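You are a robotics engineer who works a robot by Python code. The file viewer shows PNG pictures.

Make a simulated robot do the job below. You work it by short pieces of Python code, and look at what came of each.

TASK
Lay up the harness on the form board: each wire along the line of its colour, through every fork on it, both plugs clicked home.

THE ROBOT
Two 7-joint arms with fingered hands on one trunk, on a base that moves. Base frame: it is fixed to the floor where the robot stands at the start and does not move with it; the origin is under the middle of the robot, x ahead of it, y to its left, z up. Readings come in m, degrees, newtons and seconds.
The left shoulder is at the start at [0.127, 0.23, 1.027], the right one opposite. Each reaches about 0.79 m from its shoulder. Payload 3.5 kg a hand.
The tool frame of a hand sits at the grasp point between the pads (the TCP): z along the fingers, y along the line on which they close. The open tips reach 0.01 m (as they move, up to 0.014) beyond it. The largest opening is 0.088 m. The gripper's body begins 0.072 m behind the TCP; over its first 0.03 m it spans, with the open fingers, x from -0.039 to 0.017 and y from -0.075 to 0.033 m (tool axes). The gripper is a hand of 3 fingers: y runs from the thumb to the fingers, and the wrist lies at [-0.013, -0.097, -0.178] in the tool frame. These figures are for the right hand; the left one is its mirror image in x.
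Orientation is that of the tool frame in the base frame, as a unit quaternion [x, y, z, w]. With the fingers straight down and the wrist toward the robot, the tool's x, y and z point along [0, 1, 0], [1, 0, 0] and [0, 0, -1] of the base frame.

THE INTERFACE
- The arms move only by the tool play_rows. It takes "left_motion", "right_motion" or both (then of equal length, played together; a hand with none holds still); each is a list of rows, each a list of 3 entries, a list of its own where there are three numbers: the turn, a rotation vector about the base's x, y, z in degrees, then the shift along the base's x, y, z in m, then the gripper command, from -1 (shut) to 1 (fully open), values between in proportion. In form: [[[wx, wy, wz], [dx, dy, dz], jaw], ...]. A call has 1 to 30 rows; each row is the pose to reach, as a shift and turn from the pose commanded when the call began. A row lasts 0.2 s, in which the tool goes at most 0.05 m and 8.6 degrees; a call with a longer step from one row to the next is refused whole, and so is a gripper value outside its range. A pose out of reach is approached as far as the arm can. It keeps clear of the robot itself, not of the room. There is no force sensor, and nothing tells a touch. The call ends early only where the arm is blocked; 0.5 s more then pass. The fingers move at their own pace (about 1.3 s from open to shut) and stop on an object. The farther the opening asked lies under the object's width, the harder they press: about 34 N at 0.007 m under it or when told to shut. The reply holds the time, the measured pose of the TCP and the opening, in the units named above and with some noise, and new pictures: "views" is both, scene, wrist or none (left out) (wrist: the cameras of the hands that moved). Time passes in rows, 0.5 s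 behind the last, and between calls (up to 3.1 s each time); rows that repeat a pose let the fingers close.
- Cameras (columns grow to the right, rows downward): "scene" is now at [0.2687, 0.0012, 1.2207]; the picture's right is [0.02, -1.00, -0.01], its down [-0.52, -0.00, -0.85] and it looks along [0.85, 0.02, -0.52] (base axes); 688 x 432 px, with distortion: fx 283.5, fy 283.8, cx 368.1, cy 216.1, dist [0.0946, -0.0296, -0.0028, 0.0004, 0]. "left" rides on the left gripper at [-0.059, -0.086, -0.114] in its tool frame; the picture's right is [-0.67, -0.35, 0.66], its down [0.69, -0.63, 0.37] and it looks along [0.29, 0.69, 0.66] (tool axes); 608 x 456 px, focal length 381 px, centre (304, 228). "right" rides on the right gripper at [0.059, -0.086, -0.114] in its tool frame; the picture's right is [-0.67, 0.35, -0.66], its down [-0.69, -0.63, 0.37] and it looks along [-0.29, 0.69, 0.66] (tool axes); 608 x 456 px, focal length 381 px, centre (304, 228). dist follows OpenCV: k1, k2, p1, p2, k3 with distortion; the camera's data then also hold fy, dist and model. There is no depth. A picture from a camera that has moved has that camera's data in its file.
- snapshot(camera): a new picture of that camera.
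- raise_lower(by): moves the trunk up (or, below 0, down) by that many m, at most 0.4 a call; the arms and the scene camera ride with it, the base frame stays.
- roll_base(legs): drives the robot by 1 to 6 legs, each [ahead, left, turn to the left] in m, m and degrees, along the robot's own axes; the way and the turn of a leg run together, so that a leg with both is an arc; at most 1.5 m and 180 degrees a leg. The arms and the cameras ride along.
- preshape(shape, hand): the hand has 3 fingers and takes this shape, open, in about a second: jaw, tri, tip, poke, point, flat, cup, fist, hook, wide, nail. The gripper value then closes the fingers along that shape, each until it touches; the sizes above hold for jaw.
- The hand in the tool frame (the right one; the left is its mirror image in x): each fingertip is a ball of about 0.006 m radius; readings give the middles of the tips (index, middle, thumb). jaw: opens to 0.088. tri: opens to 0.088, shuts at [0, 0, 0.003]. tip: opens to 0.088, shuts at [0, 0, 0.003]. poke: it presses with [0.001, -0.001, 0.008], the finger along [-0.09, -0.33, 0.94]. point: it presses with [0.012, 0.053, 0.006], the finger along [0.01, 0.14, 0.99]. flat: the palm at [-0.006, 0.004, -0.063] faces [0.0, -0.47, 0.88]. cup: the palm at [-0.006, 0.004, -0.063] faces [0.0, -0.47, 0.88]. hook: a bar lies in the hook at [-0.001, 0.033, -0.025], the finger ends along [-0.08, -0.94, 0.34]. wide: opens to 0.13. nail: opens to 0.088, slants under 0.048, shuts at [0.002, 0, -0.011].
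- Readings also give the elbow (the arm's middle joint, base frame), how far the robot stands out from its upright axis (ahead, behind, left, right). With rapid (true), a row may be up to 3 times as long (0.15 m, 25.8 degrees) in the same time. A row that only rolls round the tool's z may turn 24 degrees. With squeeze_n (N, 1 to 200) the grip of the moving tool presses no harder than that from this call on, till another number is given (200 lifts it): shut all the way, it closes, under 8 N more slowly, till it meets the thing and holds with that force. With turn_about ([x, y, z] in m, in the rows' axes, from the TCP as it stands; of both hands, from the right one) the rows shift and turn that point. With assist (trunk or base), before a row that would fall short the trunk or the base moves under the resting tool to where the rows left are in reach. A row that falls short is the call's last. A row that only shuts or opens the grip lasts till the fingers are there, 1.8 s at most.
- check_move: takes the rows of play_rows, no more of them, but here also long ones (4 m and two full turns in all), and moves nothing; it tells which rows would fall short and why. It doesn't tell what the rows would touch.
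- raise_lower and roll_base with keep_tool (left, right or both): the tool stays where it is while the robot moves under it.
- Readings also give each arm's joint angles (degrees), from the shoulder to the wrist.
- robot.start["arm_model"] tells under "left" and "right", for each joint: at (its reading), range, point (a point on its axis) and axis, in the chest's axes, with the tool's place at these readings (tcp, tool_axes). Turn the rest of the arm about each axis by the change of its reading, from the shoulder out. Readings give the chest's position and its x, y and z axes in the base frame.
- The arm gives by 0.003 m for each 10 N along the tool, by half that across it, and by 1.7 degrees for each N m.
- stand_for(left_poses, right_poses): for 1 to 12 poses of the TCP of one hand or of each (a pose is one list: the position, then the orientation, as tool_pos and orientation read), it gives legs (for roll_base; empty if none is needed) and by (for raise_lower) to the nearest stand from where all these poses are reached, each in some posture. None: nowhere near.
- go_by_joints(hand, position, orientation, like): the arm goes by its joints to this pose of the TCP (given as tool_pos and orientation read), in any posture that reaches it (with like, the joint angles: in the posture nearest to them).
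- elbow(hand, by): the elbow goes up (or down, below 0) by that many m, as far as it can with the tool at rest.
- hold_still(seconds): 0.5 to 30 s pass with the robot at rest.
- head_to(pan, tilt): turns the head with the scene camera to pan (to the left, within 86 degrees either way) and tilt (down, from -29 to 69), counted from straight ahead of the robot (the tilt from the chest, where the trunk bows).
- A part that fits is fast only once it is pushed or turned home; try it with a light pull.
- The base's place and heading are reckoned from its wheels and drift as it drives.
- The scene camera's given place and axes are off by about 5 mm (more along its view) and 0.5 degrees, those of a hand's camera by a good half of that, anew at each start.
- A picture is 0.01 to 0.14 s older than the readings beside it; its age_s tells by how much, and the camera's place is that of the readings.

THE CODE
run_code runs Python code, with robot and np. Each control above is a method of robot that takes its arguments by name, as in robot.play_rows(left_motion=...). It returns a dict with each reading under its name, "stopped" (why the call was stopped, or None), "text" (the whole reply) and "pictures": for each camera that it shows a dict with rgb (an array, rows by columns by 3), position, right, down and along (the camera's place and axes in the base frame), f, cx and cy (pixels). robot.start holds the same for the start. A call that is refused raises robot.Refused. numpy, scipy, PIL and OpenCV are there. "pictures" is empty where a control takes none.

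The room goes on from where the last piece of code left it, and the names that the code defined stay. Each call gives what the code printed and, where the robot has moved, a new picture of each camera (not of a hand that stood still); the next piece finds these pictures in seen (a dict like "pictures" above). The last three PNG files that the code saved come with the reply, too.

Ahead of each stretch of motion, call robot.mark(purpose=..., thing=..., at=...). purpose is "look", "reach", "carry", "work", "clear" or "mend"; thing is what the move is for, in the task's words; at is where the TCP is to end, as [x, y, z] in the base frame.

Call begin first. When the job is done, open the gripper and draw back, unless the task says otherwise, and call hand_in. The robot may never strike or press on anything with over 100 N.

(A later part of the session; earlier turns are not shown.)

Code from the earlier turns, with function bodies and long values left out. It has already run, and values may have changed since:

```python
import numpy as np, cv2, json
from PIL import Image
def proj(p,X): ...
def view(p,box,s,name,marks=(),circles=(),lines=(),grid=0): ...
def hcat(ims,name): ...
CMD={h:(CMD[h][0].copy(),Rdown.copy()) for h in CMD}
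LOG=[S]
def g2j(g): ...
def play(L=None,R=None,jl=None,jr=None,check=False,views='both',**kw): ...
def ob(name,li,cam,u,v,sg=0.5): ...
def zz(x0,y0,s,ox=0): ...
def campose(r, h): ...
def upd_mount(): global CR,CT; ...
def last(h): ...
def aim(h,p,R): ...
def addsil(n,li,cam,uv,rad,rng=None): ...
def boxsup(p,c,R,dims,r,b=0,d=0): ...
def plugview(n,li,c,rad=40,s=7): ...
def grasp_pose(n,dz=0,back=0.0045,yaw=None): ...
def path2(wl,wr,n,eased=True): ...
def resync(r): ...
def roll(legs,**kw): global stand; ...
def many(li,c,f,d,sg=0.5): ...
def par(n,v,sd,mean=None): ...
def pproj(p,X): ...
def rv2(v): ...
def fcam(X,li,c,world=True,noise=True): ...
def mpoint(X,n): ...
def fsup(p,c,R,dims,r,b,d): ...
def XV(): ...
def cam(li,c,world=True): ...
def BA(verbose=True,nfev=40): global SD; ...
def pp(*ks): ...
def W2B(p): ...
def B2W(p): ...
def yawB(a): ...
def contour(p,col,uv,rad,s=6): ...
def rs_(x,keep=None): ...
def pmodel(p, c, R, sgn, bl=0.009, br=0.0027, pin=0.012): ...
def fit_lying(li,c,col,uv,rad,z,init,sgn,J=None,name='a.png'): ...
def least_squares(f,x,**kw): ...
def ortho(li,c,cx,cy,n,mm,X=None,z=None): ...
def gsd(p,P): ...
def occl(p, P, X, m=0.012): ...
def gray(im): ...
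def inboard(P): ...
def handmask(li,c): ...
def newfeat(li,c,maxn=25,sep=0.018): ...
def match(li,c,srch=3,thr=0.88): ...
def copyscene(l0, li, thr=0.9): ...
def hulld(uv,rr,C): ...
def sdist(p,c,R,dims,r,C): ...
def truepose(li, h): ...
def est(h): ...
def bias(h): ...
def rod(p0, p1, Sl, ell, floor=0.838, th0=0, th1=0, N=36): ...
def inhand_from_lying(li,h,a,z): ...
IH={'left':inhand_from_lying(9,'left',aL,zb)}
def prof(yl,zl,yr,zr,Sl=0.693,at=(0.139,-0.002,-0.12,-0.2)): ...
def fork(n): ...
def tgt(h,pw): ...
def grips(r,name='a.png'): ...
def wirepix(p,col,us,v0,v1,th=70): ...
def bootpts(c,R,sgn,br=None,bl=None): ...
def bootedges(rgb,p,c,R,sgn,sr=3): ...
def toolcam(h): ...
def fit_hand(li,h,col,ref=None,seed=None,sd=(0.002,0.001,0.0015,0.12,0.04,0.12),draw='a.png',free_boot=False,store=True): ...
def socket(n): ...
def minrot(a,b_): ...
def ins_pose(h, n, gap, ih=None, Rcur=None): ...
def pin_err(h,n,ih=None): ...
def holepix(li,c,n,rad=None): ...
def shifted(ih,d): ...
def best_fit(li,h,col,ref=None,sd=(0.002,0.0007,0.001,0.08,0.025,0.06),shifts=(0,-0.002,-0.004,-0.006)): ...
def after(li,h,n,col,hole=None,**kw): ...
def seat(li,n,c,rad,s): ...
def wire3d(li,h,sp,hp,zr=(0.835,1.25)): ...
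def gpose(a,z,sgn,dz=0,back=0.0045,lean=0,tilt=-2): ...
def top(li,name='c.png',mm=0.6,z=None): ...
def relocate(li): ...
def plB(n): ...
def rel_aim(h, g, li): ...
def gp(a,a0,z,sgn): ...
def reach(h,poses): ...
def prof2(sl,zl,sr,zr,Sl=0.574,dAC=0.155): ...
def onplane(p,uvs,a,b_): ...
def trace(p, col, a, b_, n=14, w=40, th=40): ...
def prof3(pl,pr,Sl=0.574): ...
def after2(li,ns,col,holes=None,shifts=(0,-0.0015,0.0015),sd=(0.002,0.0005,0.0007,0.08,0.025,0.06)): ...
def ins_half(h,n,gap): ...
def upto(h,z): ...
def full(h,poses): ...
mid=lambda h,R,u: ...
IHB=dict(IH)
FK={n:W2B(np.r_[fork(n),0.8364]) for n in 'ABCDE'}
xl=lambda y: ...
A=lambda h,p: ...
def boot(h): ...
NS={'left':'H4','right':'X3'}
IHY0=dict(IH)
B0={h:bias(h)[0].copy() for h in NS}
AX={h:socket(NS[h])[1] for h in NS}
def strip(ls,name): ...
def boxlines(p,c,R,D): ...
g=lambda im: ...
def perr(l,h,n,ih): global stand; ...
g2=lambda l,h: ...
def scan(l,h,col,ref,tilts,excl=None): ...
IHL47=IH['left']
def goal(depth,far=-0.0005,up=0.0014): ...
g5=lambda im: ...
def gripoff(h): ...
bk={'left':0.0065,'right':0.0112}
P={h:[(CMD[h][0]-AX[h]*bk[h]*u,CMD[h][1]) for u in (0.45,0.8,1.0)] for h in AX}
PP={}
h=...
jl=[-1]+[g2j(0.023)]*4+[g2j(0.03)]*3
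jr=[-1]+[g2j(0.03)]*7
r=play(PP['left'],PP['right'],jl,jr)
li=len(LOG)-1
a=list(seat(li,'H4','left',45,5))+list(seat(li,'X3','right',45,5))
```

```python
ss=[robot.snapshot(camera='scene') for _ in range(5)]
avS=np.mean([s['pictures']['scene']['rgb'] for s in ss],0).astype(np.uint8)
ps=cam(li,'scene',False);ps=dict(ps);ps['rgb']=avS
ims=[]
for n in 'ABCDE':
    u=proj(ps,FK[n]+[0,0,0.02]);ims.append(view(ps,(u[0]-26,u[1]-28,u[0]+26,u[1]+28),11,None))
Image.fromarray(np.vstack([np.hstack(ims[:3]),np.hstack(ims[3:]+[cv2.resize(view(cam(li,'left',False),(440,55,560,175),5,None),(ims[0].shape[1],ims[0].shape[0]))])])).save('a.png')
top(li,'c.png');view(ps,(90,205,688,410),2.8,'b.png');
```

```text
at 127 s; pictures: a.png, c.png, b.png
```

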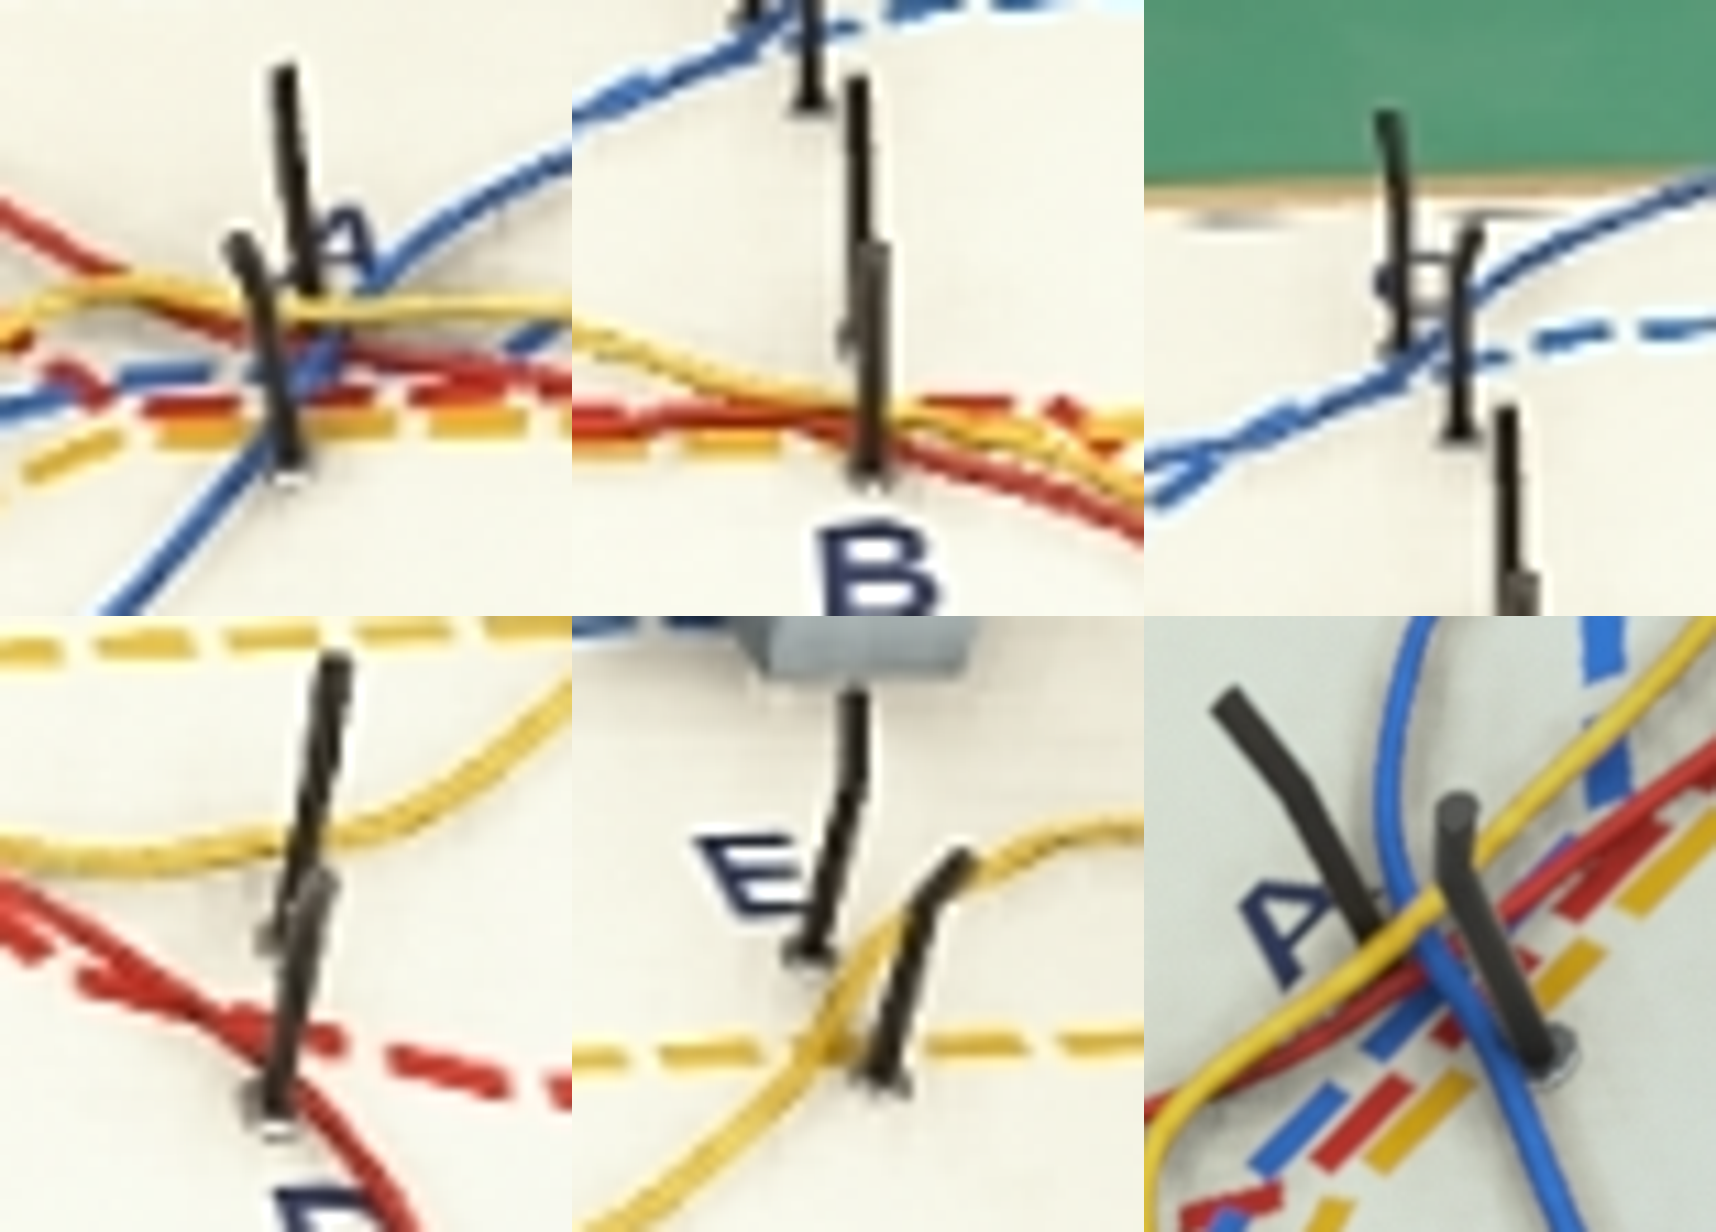

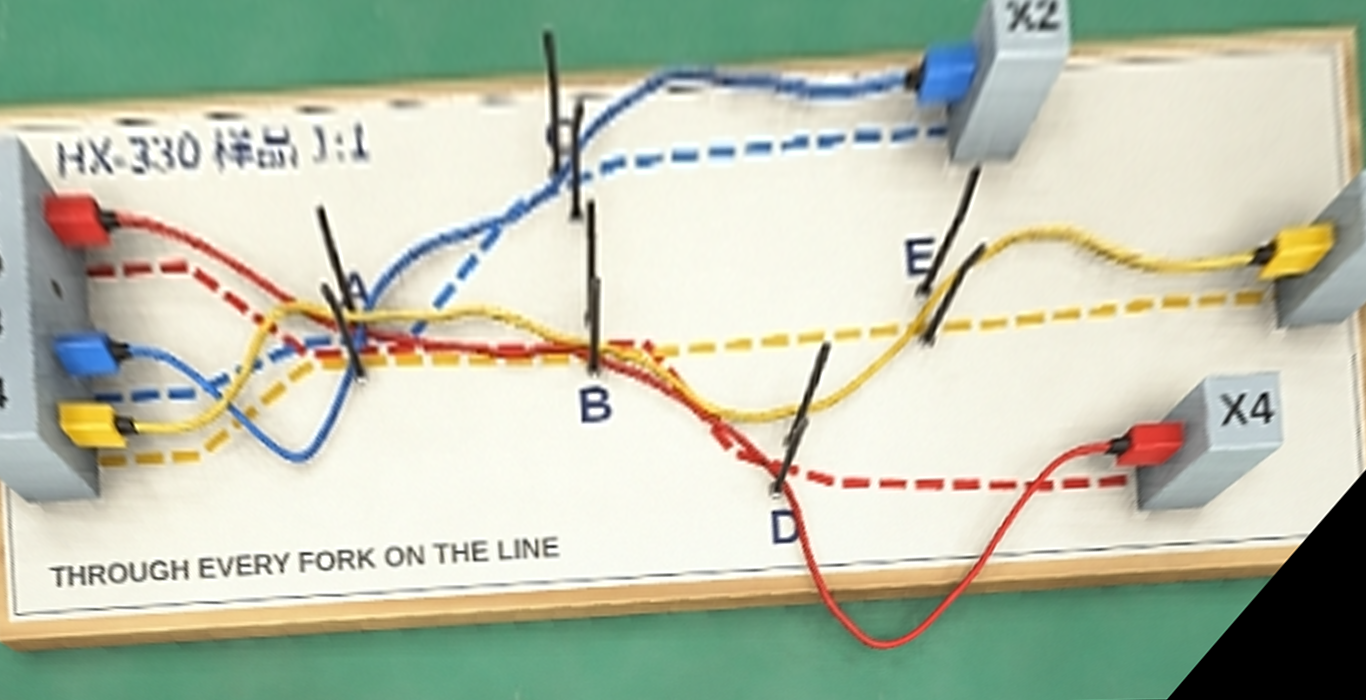

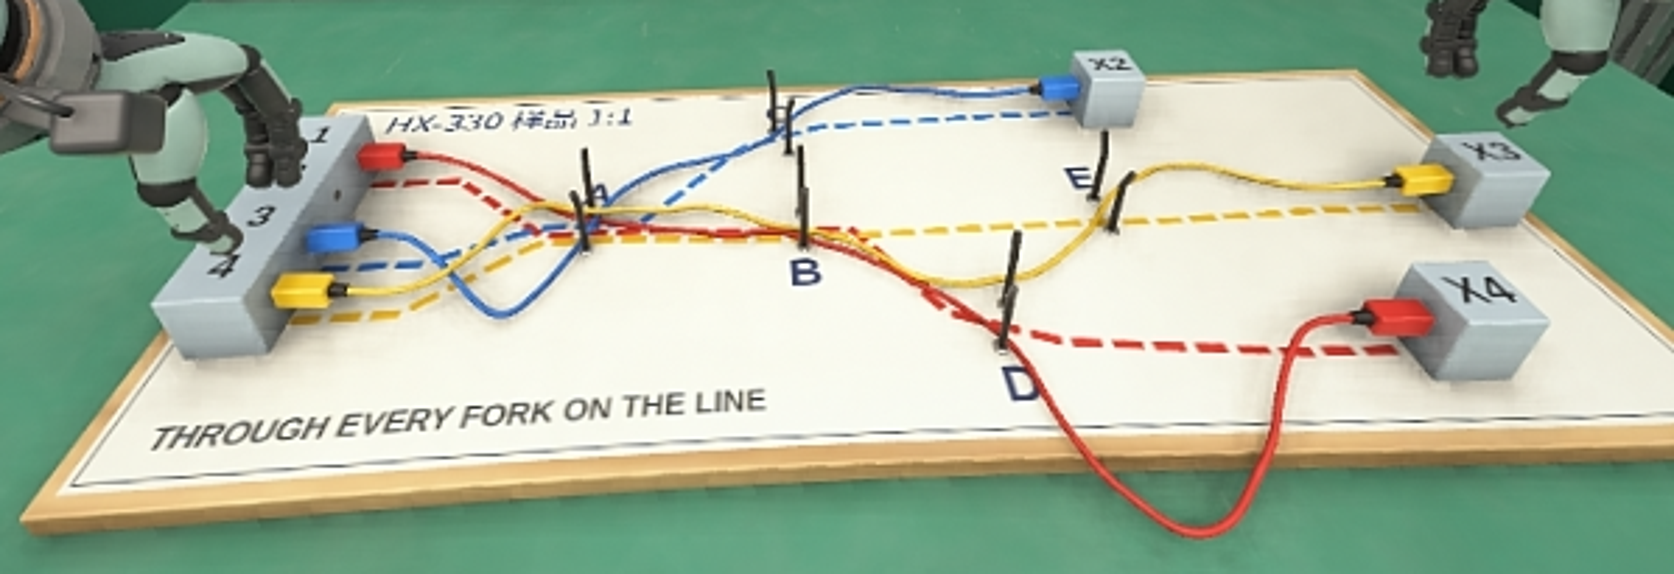

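```python
wl=[(CMD['left'][0]+[-0.05,0.022,0.03],None),(CMD['left'][0]+[-0.115,0.06,0.05],None)]
wr=[(CMD['right'][0]+[-0.06,-0.005,0.03],None),(CMD['right'][0]+[-0.16,-0.015,0.05],None)]
PL,PR=path2(wl,wr,7);jj=list(np.linspace(g2j(0.03),1,8)[1:])
c=play(PL,PR,jj,jj,check=True)
if c['text'].startswith('every row'):
    robot.mark(purpose="clear",thing="form board with the finished harness",at=[float(x) for x in PL[-1][0]+bias('left')[0]])
    r=play(PL,PR,jj,jj);li=len(LOG)-1
    for c in('scene','left','right'): match(li,c)
    BA(False)
    rows=[np.hstack([seat(li,n,'scene',20,7)[1] for n in ns]) for ns in(('H1','H3','H4'),('X4','X2','X3'))]
    Image.fromarray(np.vstack(rows)).save('a.png')
    view(cam(li,'scene',False),(90,205,688,410),2.8,'b.png');
```

```text
every row is in reach
left fingertips at the last pose, as now bent (base frame): [[0.763, 0.32, 0.997], [0.763, 0.334, 0.996], [0.721, 0.326, 0.995]]
right fingertips at the last pose, as now bent (base frame): [[0.813, -0.384, 0.999], [0.814, -0.398, 0.998], [0.772, -0.392, 0.998]]
t 129.1 stopped None base [0.2946, 0.0037, -0.4] chest [0.3679, 0.0002, 1.0063]
left [0.7417 0.3252 0.9978] err mm [-7.   1.4 -0.7] rot [-0.1  -0.13  0.35] gap 0.0814 elbow [0.3986, 0.5022, 1.1407] j [79.4, 125.4, -35.3, 132.3, 123.1, -74.3, 66.8]
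right [ 0.7918 -0.3907  1.0009] err mm [-4.2  3.4  2.4] rot [-0.01  0.13  0.86] gap 0.0835 elbow [0.4301, -0.5185, 1.1068] j [111.5, 117.5, -71.5, 116.8, 122.0, -77.9, 47.7]
LOG 56
match 56 scene 27 [-0.2  0.1] [0.2 0.3]
match 56 left 20 [-0.7 -0.1] [0.1 0.1]
match 56 right 13 [-0.8 -0. ] [0.1 0.2]
at 129 s; pictures: scene, right, left, a.png, b.png
```

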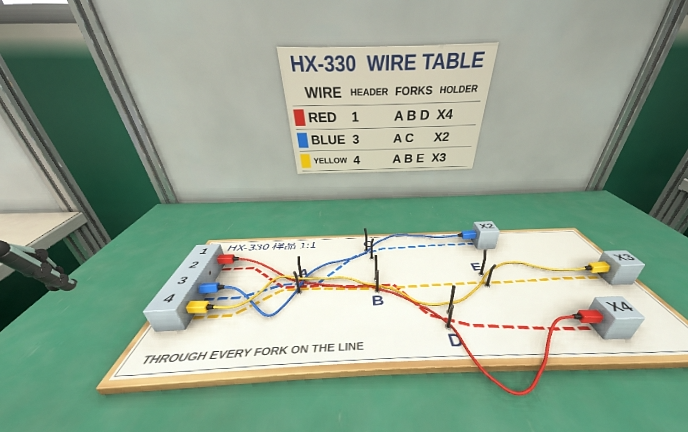

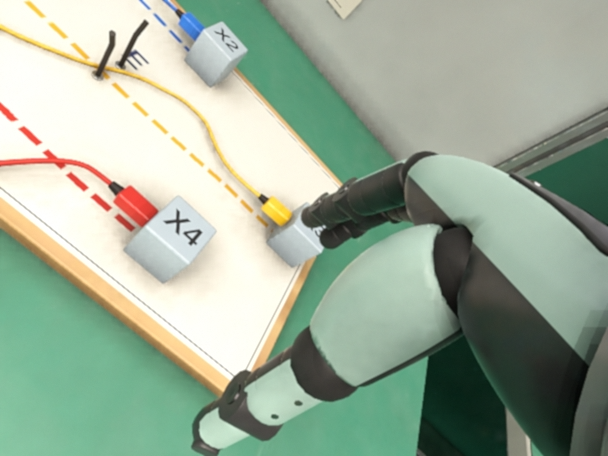

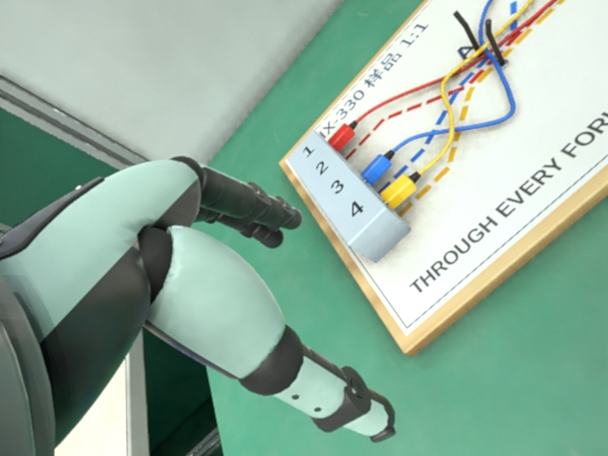

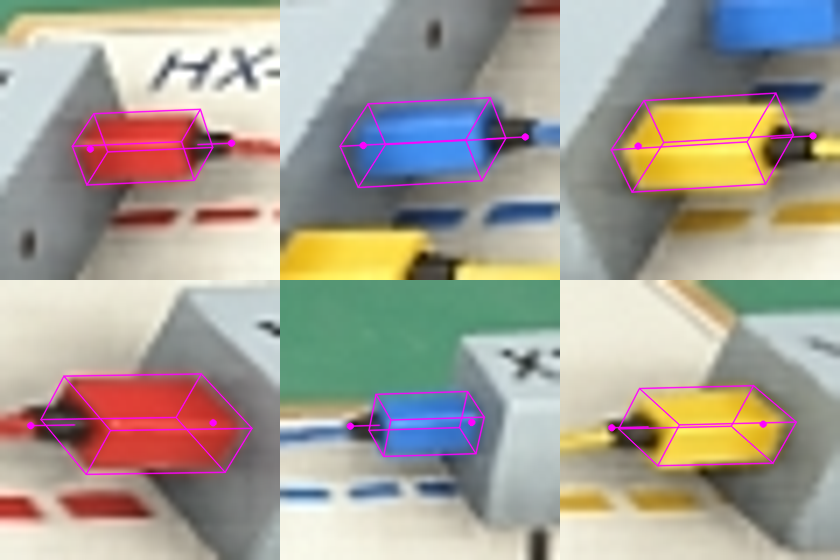

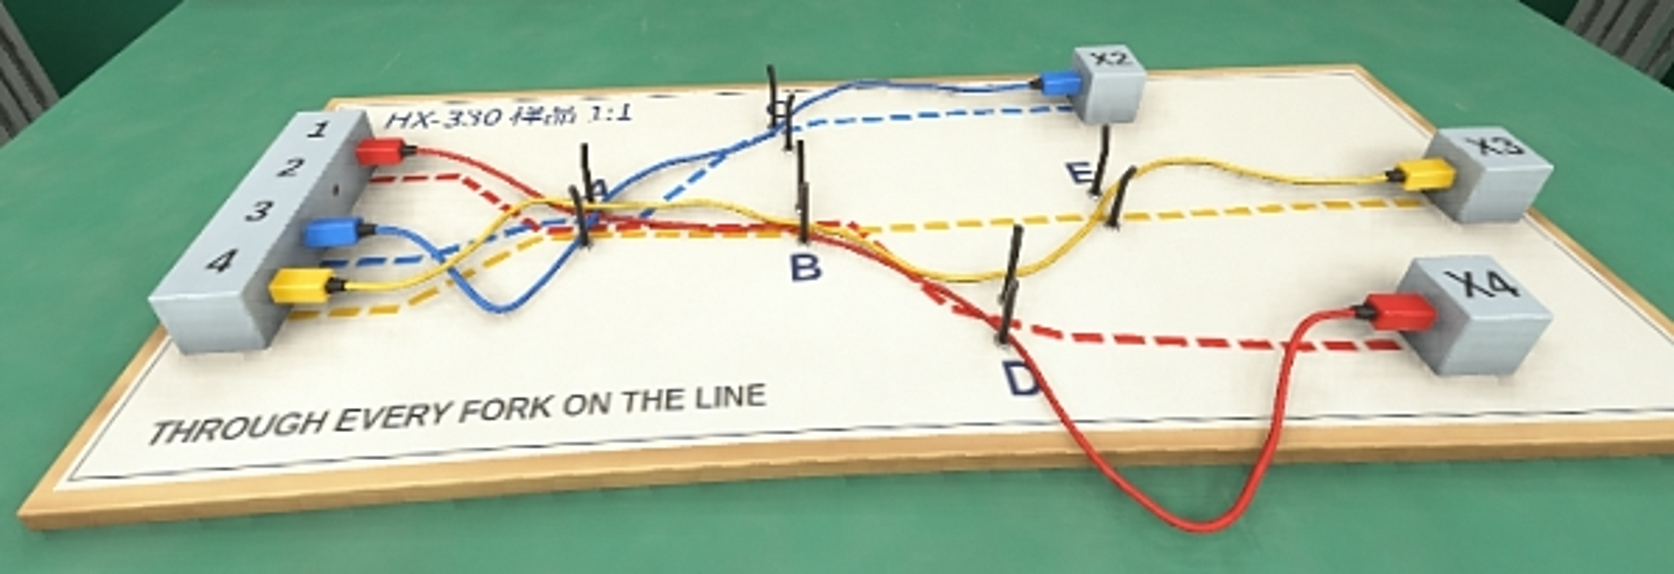

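Request:
hand_in()

```text
Handed in.
```

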